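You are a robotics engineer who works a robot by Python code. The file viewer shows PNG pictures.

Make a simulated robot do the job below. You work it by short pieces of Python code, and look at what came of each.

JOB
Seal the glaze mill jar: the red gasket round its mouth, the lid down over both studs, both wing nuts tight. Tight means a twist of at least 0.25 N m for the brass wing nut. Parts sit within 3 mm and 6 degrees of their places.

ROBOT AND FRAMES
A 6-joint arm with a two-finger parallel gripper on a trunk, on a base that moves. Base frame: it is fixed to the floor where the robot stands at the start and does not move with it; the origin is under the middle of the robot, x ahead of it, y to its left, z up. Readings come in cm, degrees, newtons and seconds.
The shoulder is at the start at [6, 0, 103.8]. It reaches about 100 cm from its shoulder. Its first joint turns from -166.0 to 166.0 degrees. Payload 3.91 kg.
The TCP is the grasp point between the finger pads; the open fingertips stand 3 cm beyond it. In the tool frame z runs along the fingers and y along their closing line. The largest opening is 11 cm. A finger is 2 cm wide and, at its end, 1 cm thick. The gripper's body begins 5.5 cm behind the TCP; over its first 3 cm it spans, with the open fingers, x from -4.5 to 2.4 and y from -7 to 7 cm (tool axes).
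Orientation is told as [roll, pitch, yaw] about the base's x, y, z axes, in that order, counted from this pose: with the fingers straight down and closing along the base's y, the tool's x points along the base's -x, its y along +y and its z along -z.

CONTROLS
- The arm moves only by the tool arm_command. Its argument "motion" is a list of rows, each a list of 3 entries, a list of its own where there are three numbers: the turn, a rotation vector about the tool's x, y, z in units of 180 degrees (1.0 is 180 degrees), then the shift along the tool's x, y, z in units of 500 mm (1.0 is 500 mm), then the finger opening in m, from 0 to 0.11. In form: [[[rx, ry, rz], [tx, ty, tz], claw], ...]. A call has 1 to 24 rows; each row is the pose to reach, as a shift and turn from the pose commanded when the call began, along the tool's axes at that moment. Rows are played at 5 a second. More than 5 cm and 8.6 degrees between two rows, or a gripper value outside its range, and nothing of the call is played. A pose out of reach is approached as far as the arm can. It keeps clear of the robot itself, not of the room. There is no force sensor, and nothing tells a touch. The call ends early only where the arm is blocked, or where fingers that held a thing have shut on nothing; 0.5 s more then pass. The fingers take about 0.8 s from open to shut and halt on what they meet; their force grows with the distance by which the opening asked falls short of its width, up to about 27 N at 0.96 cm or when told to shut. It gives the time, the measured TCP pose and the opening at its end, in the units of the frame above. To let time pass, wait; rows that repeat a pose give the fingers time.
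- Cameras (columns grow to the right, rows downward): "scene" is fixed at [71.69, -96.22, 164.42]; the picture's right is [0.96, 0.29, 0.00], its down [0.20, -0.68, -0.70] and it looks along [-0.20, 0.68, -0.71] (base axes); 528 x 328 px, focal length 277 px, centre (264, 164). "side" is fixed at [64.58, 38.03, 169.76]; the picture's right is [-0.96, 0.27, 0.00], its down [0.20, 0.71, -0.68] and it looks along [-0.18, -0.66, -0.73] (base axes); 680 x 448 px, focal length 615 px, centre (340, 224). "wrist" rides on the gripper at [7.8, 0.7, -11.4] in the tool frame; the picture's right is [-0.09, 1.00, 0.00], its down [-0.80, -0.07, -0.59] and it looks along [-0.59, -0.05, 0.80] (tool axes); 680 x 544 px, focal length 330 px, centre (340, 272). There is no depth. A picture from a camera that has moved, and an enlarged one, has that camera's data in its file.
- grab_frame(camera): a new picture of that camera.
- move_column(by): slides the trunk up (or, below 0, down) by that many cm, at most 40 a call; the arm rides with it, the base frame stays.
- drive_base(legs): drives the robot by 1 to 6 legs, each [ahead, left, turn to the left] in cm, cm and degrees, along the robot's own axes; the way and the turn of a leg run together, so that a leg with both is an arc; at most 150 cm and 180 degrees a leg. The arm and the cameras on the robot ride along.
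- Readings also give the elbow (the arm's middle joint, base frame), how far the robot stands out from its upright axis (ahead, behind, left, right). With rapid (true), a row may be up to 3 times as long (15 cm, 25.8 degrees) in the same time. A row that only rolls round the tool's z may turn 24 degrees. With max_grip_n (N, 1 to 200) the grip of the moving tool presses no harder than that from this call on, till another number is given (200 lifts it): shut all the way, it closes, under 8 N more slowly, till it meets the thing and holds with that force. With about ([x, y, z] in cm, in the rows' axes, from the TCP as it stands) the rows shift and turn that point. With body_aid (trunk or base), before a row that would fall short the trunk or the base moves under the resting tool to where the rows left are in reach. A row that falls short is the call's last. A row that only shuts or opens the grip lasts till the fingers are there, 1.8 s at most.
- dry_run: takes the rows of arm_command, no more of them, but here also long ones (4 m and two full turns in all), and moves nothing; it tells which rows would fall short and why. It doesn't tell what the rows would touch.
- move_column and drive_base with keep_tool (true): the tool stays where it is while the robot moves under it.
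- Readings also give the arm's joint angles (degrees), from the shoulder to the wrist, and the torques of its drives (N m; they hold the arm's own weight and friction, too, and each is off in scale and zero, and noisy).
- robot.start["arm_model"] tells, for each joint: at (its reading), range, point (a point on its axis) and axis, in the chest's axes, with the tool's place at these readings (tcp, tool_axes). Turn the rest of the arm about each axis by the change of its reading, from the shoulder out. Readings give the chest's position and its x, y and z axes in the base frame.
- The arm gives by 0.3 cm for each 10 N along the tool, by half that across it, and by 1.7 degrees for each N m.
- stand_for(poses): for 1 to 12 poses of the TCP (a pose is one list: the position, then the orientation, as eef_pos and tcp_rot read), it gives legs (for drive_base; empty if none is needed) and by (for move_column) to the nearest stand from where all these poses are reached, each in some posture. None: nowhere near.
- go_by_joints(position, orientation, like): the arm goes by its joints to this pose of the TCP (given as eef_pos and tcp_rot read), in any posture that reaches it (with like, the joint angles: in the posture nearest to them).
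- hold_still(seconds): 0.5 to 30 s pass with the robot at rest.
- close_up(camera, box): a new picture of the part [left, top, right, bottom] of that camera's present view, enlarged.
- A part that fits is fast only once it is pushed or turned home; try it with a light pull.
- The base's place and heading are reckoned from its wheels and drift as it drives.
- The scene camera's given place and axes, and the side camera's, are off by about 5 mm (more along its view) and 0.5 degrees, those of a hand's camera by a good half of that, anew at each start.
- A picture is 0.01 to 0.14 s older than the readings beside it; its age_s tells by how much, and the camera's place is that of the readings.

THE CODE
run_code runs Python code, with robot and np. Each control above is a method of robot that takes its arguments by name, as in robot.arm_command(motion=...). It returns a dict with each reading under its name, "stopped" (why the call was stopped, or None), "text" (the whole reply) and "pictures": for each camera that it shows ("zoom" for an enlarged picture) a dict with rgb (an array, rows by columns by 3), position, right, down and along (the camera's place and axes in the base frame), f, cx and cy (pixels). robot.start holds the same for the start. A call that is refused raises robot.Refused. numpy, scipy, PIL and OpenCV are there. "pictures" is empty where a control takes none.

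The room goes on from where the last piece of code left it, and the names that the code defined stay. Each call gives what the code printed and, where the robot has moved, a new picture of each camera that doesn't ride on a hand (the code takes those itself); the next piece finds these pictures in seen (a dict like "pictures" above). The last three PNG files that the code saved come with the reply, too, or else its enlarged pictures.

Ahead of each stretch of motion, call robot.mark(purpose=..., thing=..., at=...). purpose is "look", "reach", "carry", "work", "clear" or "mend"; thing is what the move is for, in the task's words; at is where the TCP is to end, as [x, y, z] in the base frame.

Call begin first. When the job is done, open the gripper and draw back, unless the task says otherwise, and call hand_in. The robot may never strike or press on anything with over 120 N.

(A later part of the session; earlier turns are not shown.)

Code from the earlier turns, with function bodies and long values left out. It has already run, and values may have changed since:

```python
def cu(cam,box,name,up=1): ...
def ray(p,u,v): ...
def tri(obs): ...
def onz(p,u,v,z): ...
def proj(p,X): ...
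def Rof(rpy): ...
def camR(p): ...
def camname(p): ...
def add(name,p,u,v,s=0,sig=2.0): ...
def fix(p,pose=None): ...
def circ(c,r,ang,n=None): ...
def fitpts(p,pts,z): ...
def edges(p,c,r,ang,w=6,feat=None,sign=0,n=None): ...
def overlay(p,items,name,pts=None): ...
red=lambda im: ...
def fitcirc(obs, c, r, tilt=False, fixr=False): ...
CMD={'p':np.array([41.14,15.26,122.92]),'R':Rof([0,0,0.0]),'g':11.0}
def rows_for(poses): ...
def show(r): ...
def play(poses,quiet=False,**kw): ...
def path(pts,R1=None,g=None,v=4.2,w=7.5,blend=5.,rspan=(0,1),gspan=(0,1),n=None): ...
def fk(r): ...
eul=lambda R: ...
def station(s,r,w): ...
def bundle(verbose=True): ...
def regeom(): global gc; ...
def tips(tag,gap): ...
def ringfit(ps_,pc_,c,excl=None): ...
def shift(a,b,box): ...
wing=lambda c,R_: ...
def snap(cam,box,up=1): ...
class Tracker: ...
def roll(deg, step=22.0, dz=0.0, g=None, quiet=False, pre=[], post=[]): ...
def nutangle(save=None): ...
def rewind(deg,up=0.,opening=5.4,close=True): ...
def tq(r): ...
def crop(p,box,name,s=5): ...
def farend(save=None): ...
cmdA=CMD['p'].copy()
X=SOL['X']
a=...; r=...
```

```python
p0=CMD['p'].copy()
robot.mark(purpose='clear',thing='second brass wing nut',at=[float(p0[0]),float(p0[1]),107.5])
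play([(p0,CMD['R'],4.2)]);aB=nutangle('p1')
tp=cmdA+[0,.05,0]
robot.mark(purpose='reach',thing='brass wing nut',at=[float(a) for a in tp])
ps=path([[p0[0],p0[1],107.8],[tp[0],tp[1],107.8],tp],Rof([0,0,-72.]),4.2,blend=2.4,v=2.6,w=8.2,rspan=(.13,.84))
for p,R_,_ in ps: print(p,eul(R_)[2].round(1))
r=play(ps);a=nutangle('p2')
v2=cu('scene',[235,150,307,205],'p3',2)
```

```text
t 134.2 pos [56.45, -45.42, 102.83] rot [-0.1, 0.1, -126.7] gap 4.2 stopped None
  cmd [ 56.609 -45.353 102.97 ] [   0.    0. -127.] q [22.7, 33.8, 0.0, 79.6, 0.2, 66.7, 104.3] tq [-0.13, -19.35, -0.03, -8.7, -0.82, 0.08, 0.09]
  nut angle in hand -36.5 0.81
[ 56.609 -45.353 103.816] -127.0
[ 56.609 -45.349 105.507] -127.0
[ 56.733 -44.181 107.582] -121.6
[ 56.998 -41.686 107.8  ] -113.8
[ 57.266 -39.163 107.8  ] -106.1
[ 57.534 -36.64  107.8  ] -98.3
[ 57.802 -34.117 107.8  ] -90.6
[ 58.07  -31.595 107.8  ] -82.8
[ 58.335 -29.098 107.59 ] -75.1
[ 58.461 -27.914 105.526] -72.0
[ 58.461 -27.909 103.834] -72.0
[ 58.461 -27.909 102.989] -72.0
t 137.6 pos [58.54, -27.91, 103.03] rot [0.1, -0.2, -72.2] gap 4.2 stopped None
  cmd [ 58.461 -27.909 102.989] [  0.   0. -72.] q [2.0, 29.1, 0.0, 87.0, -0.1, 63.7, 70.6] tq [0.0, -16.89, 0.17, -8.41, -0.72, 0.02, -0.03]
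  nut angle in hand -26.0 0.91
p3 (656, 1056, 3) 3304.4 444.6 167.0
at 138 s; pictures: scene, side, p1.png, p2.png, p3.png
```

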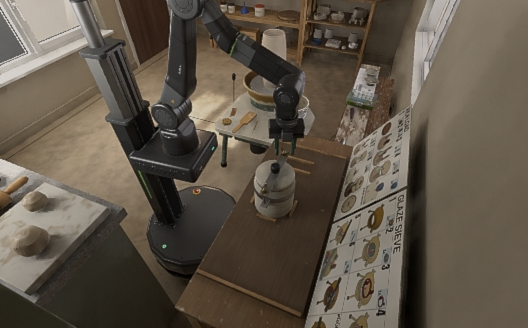

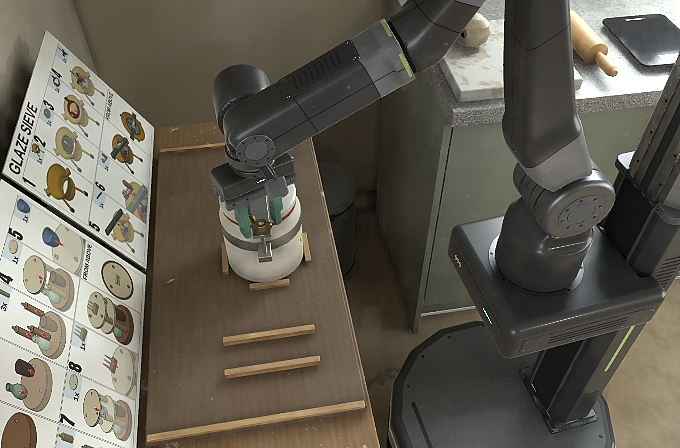

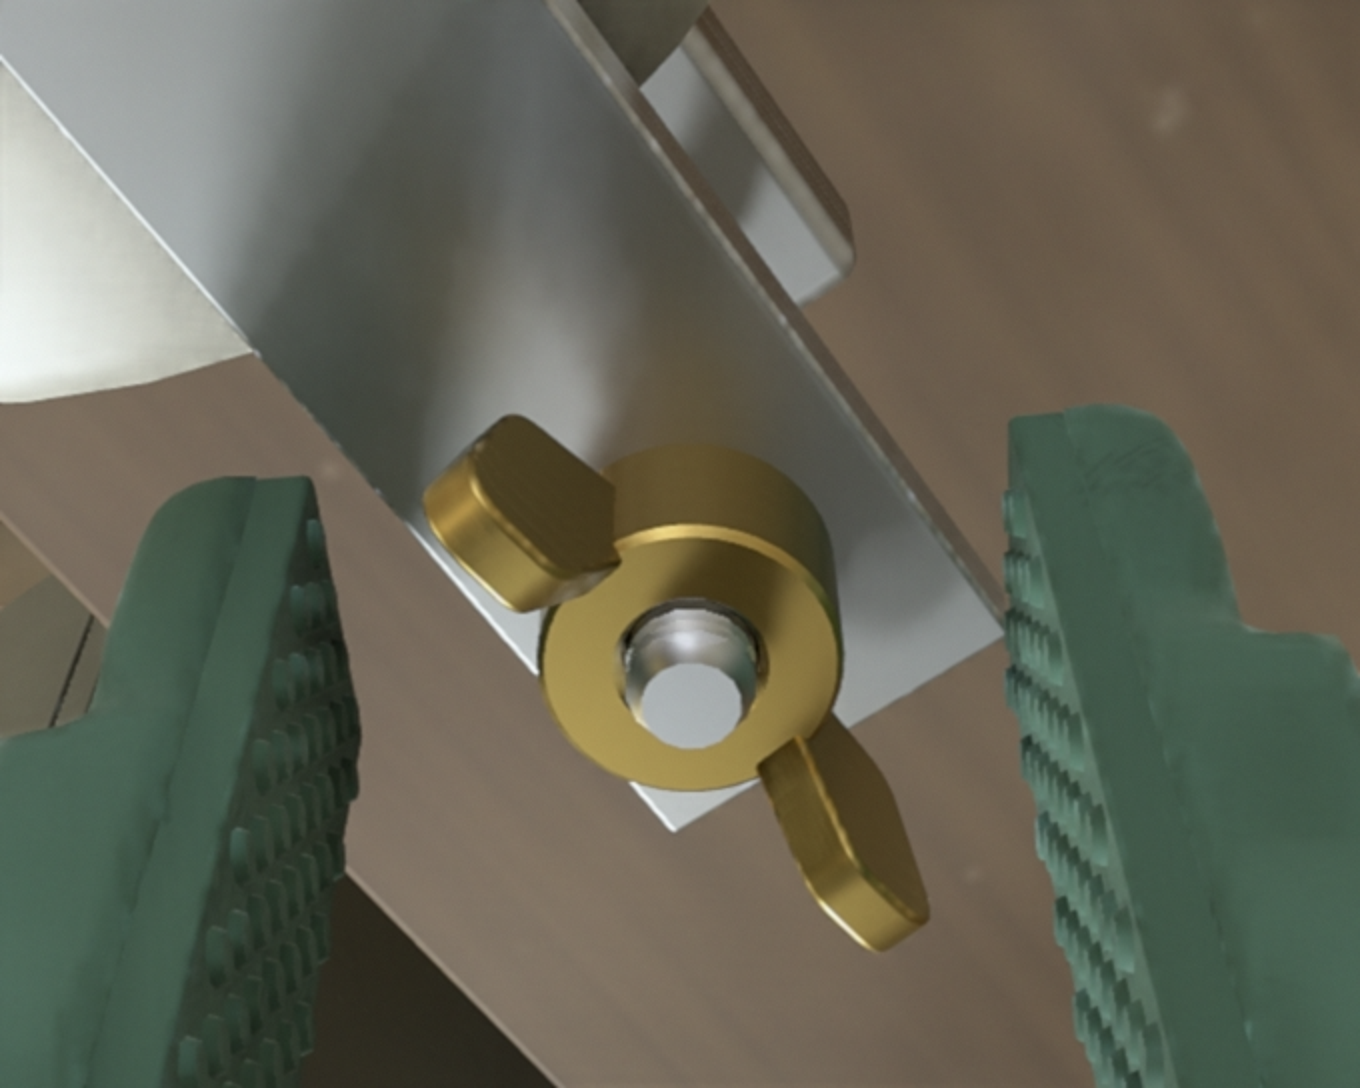

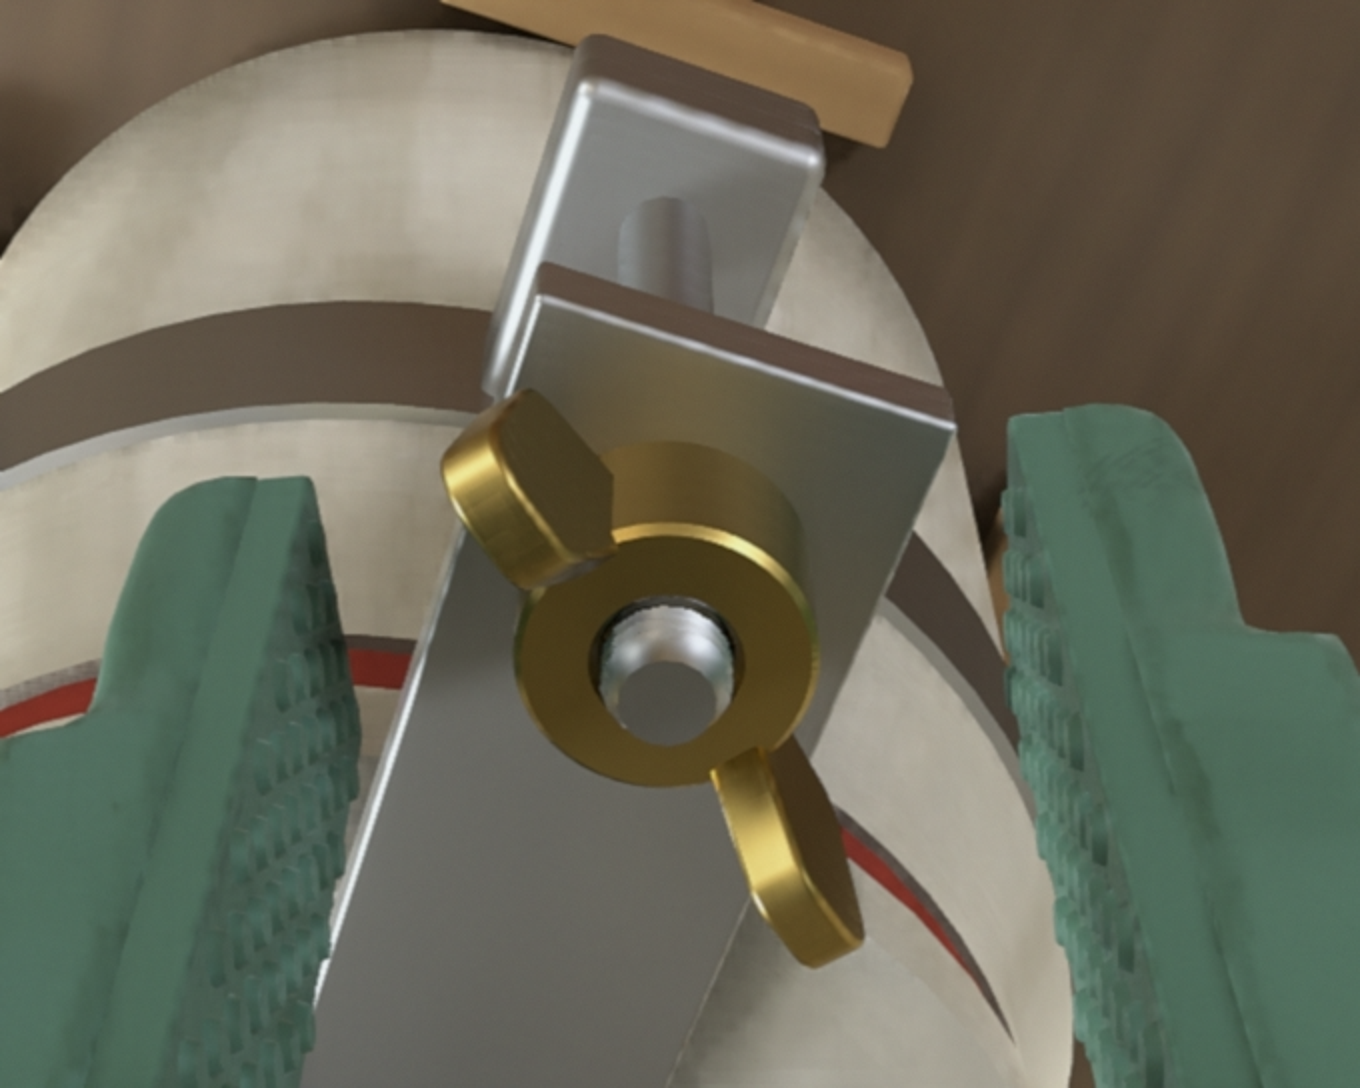

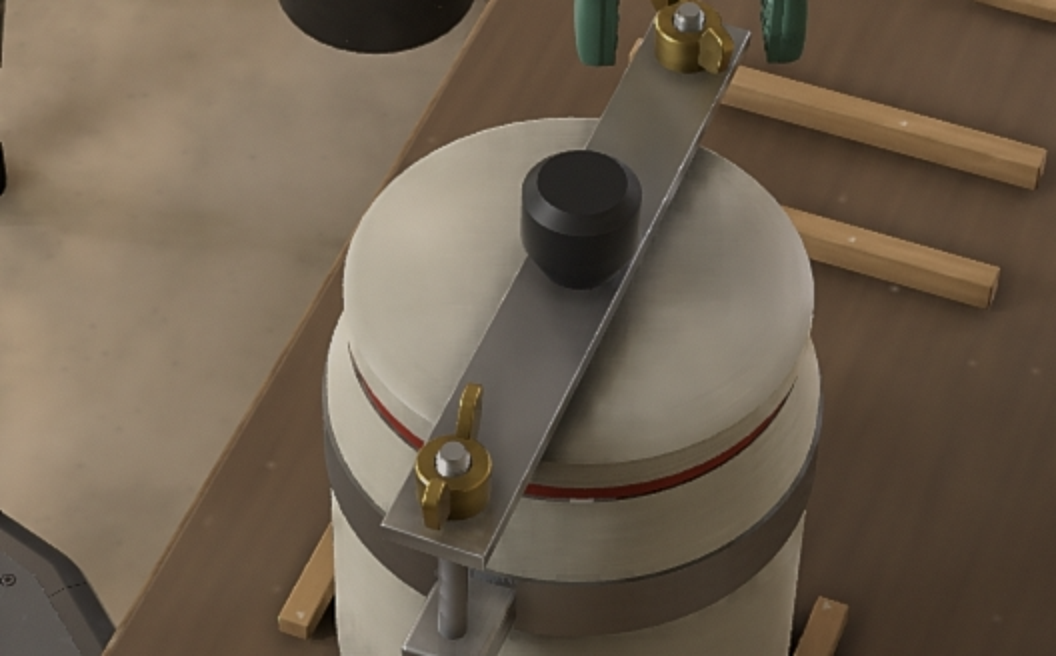

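```python
robot.mark(purpose='work',thing='brass wing nut',at=[float(a) for a in CMD['p']])
r=roll(12,23.8,g=0.,pre=[0.]);a=nutangle('p2')
for i in range(7):
    if tq(r)>.5 or r['finger_gap']>1.95: break
    r=roll(7,23.8);a=nutangle('p2')
v3=cu('side',[222,192,302,245],'p3',2)
```

```text
t 139.0 pos [58.52, -28.07, 103.02] rot [-0.1, -0.1, -82.9] gap 1.79 stopped None
  cmd [ 58.461 -27.909 102.989] [  0.   0. -84.] q [2.1, 29.2, 0.0, 87.0, -0.1, 63.8, 81.2] tq [1.14, -17.27, 0.06, -9.14, -0.52, 0.22, 0.58]
  nut angle in hand -30.5 0.61
p3 (896, 1360, 3) 10404.4 1998.6 541.0
at 139 s; pictures: scene, side, p2.png, p3.png
```

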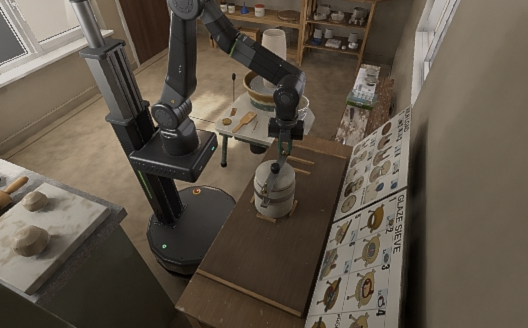

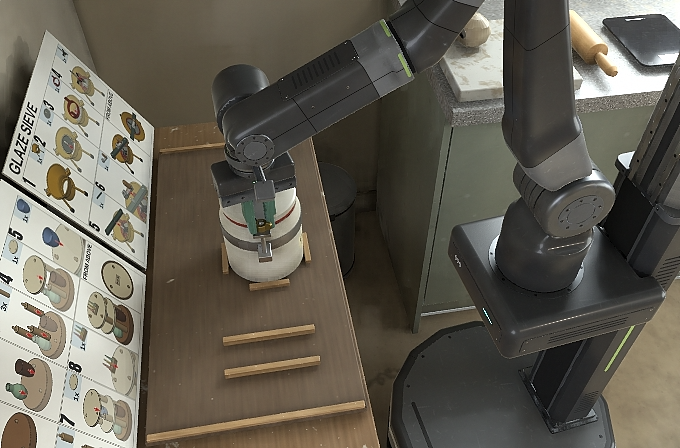

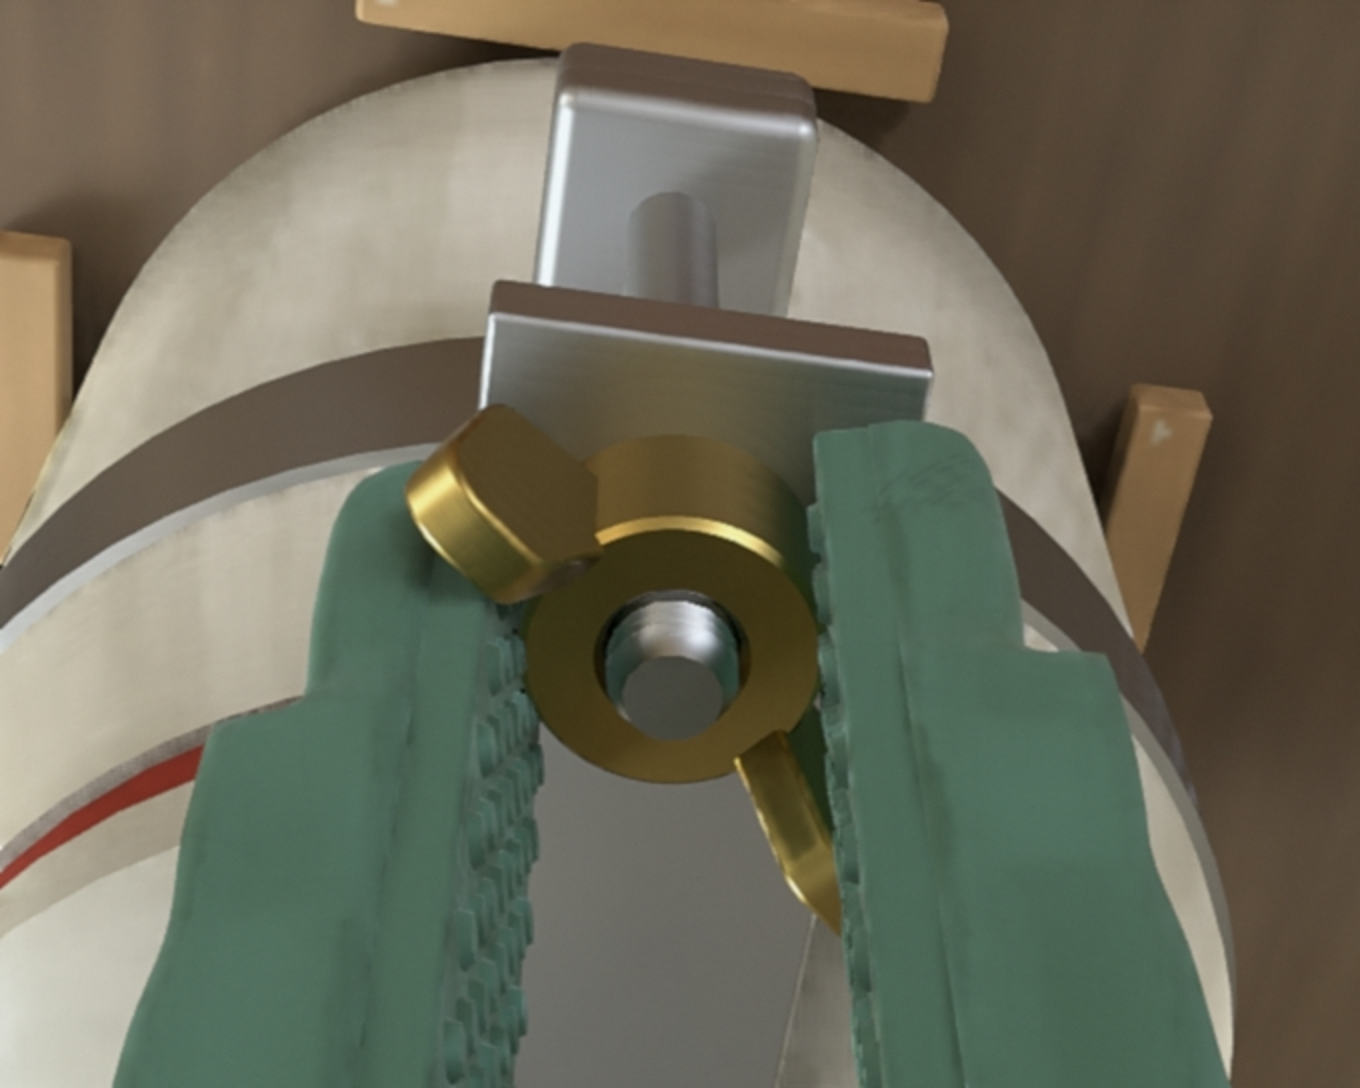

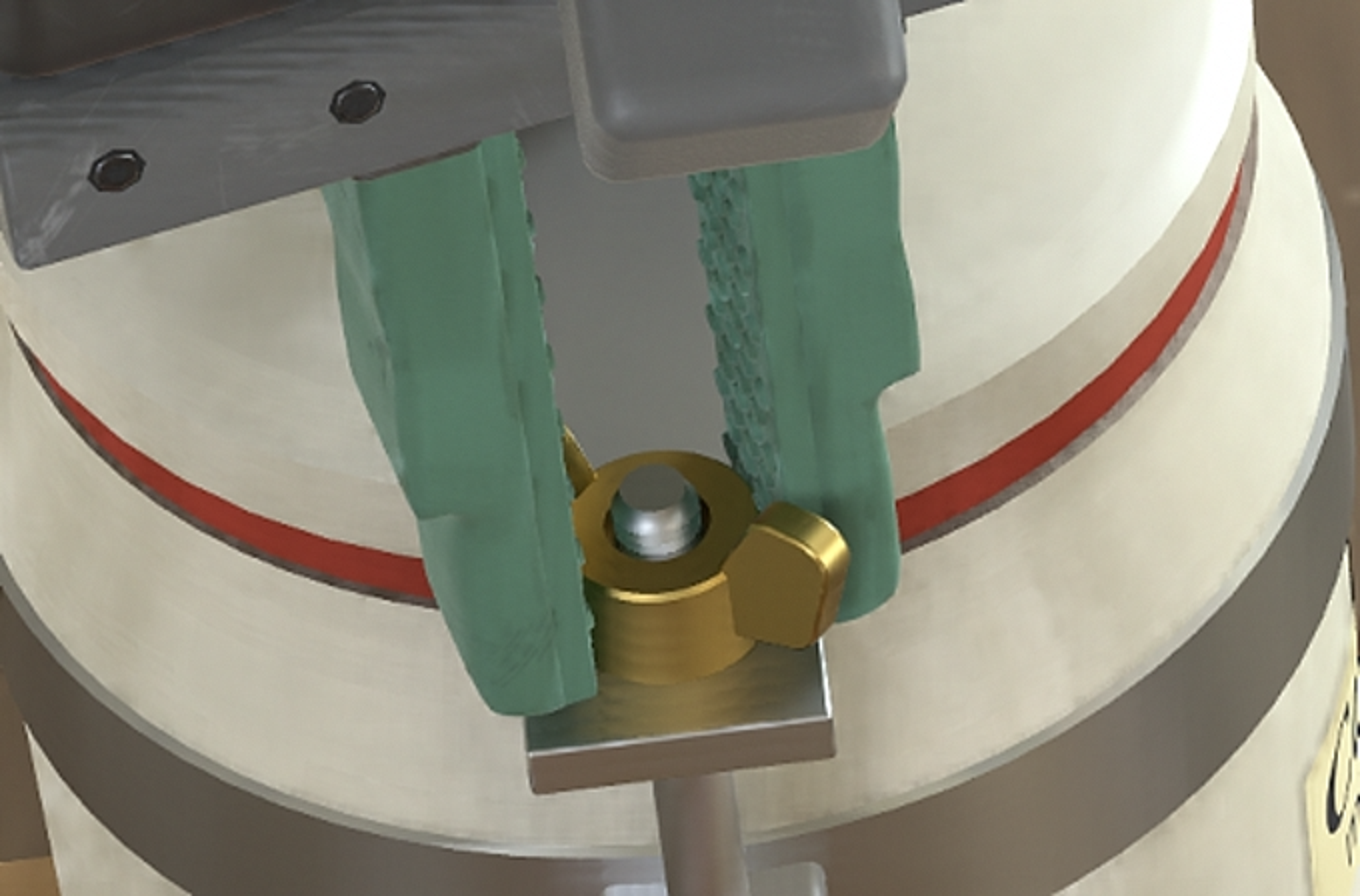

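```python
p0=CMD['p'].copy();pe=np.array([47.,-22.,118.])
robot.mark(purpose='clear',thing='brass wing nut',at=[float(a) for a in pe])
play([(p0,CMD['R'],4.2)])
r=play(path([[p0[0],p0[1],110.5],pe],g=8.,blend=3.5,v=3.5,gspan=(.25,1)))
y1=cu('side',[205,135,325,292],'y1',2)
y2=cu('scene',[235,145,315,226],'y2',2)
y3=cu('side',[212,132,302,245],'y3',2)
```

```text
t 139.8 pos [58.51, -28.03, 103.07] rot [-0.1, 0.0, -84.0] gap 4.18 stopped None
  cmd [ 58.461 -27.909 102.989] [  0.   0. -84.] q [2.0, 29.1, 0.0, 87.0, -0.1, 64.0, 82.3] tq [-0.17, -17.22, 0.2, -8.18, -0.79, -0.03, 0.06]
t 143.2 pos [47.09, -22.21, 117.88] rot [0.2, -0.1, -84.1] gap 8.1 stopped None
  cmd [ 47. -22. 118.] [  0.   0. -84.] q [-7.1, 5.6, 0.0, 90.3, -0.2, 84.0, 91.4] tq [-0.41, -8.21, -0.12, -9.74, -0.89, -0.04, -0.01]
y1 (896, 1360, 3) 3512.2 1108.0 508.0
y2 (656, 1056, 3) 2243.8 439.0 153.8
y3 (896, 1360, 3) 4880.0 1338.2 729.4
at 143 s; pictures: scene, side, y1.png, y2.png, y3.png
```

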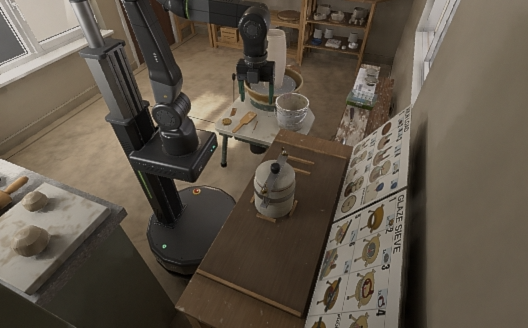

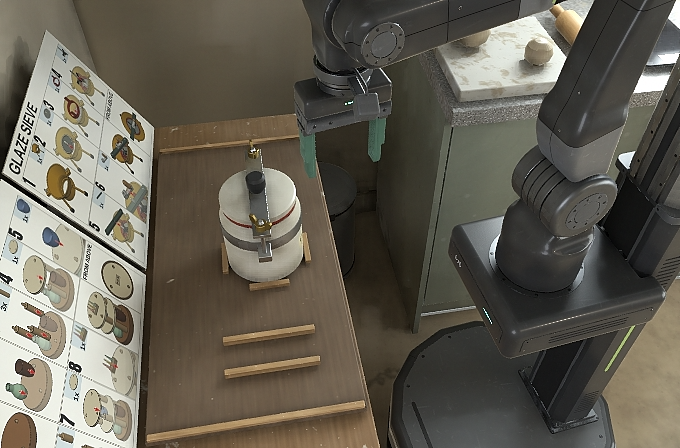

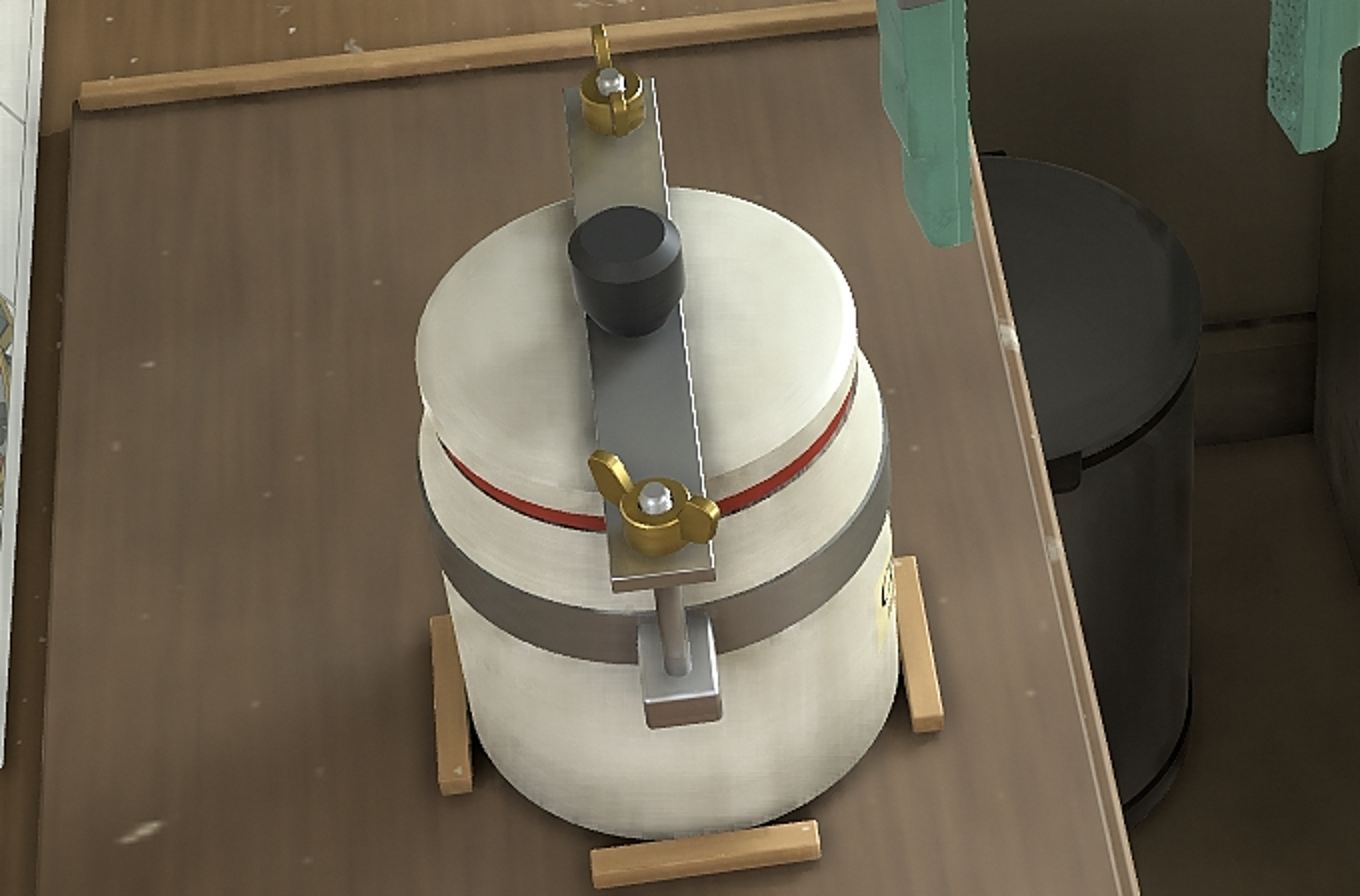

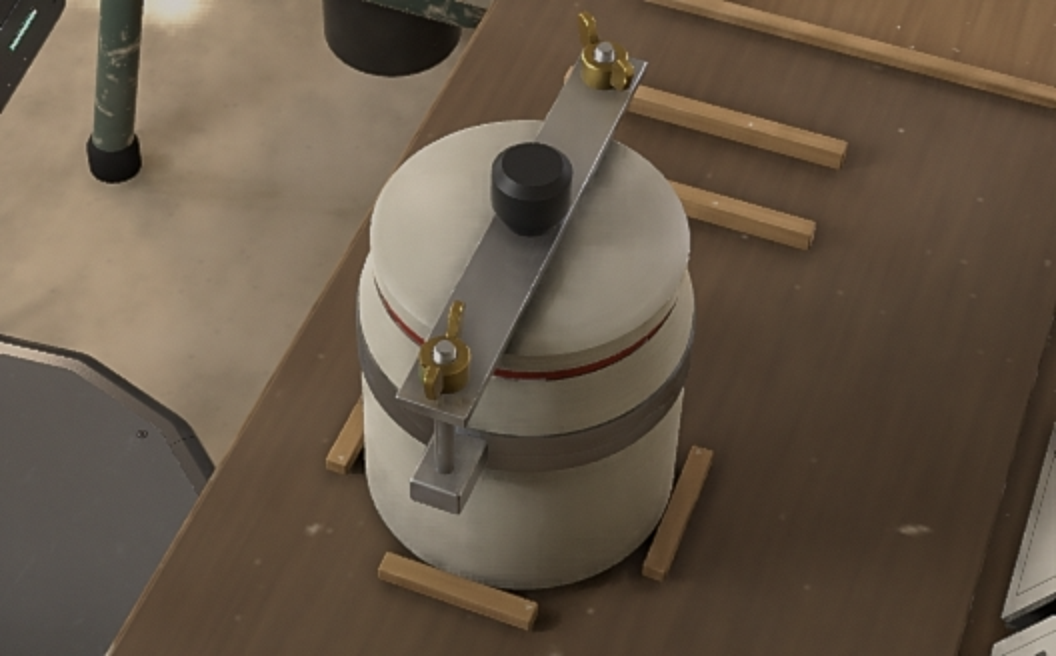

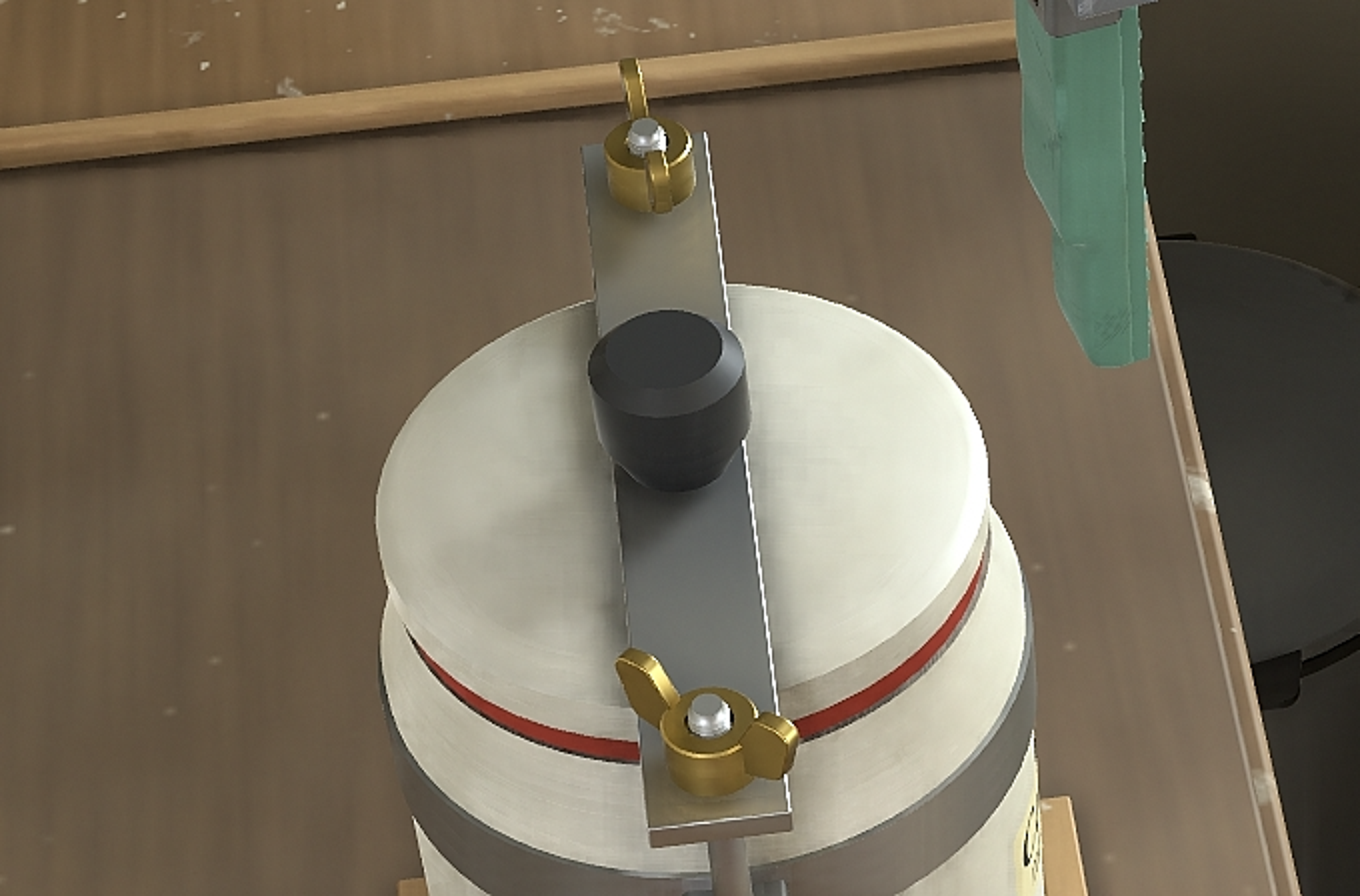

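```python
Y2,Y3=fix(y2),fix(y3)
Q={k:tri([(Y3,*a),(Y2,*b)])[0] for k,(a,b) in {'sA':((708,703),(604,46)),'sB':((645,125),(444,347)),'knob':((664,349),(533,164)),'cB1':((707,132),(398,396)),'cB2':((582,147),(466,418)),'cA':((649,830),(647,63))}.items()}
for k,v in Q.items(): print(k,v)
print('lid off jar axis',(Q['knob']-(Q['sA']+Q['sB'])/2)[:2],'jar moved',Q['sA']-X['studA'],Q['sB']-X['studB'])
```

```text
sA [ 58.417 -27.953 101.31 ]
sB [ 56.564 -45.483 101.279]
knob [ 57.592 -36.736 102.624]
cB1 [ 55.146 -46.879  99.613]
cB2 [ 57.876 -47.149  99.598]
cA [ 60.031 -26.592  99.558]
lid off jar axis [ 0.101 -0.019] jar moved [-0.018  0.008  0.051] [-0.072 -0.025  0.022]
at 143 s; pictures: none, as the robot has not moved
```

Request:
hand_in()

```text
Handed in.
```

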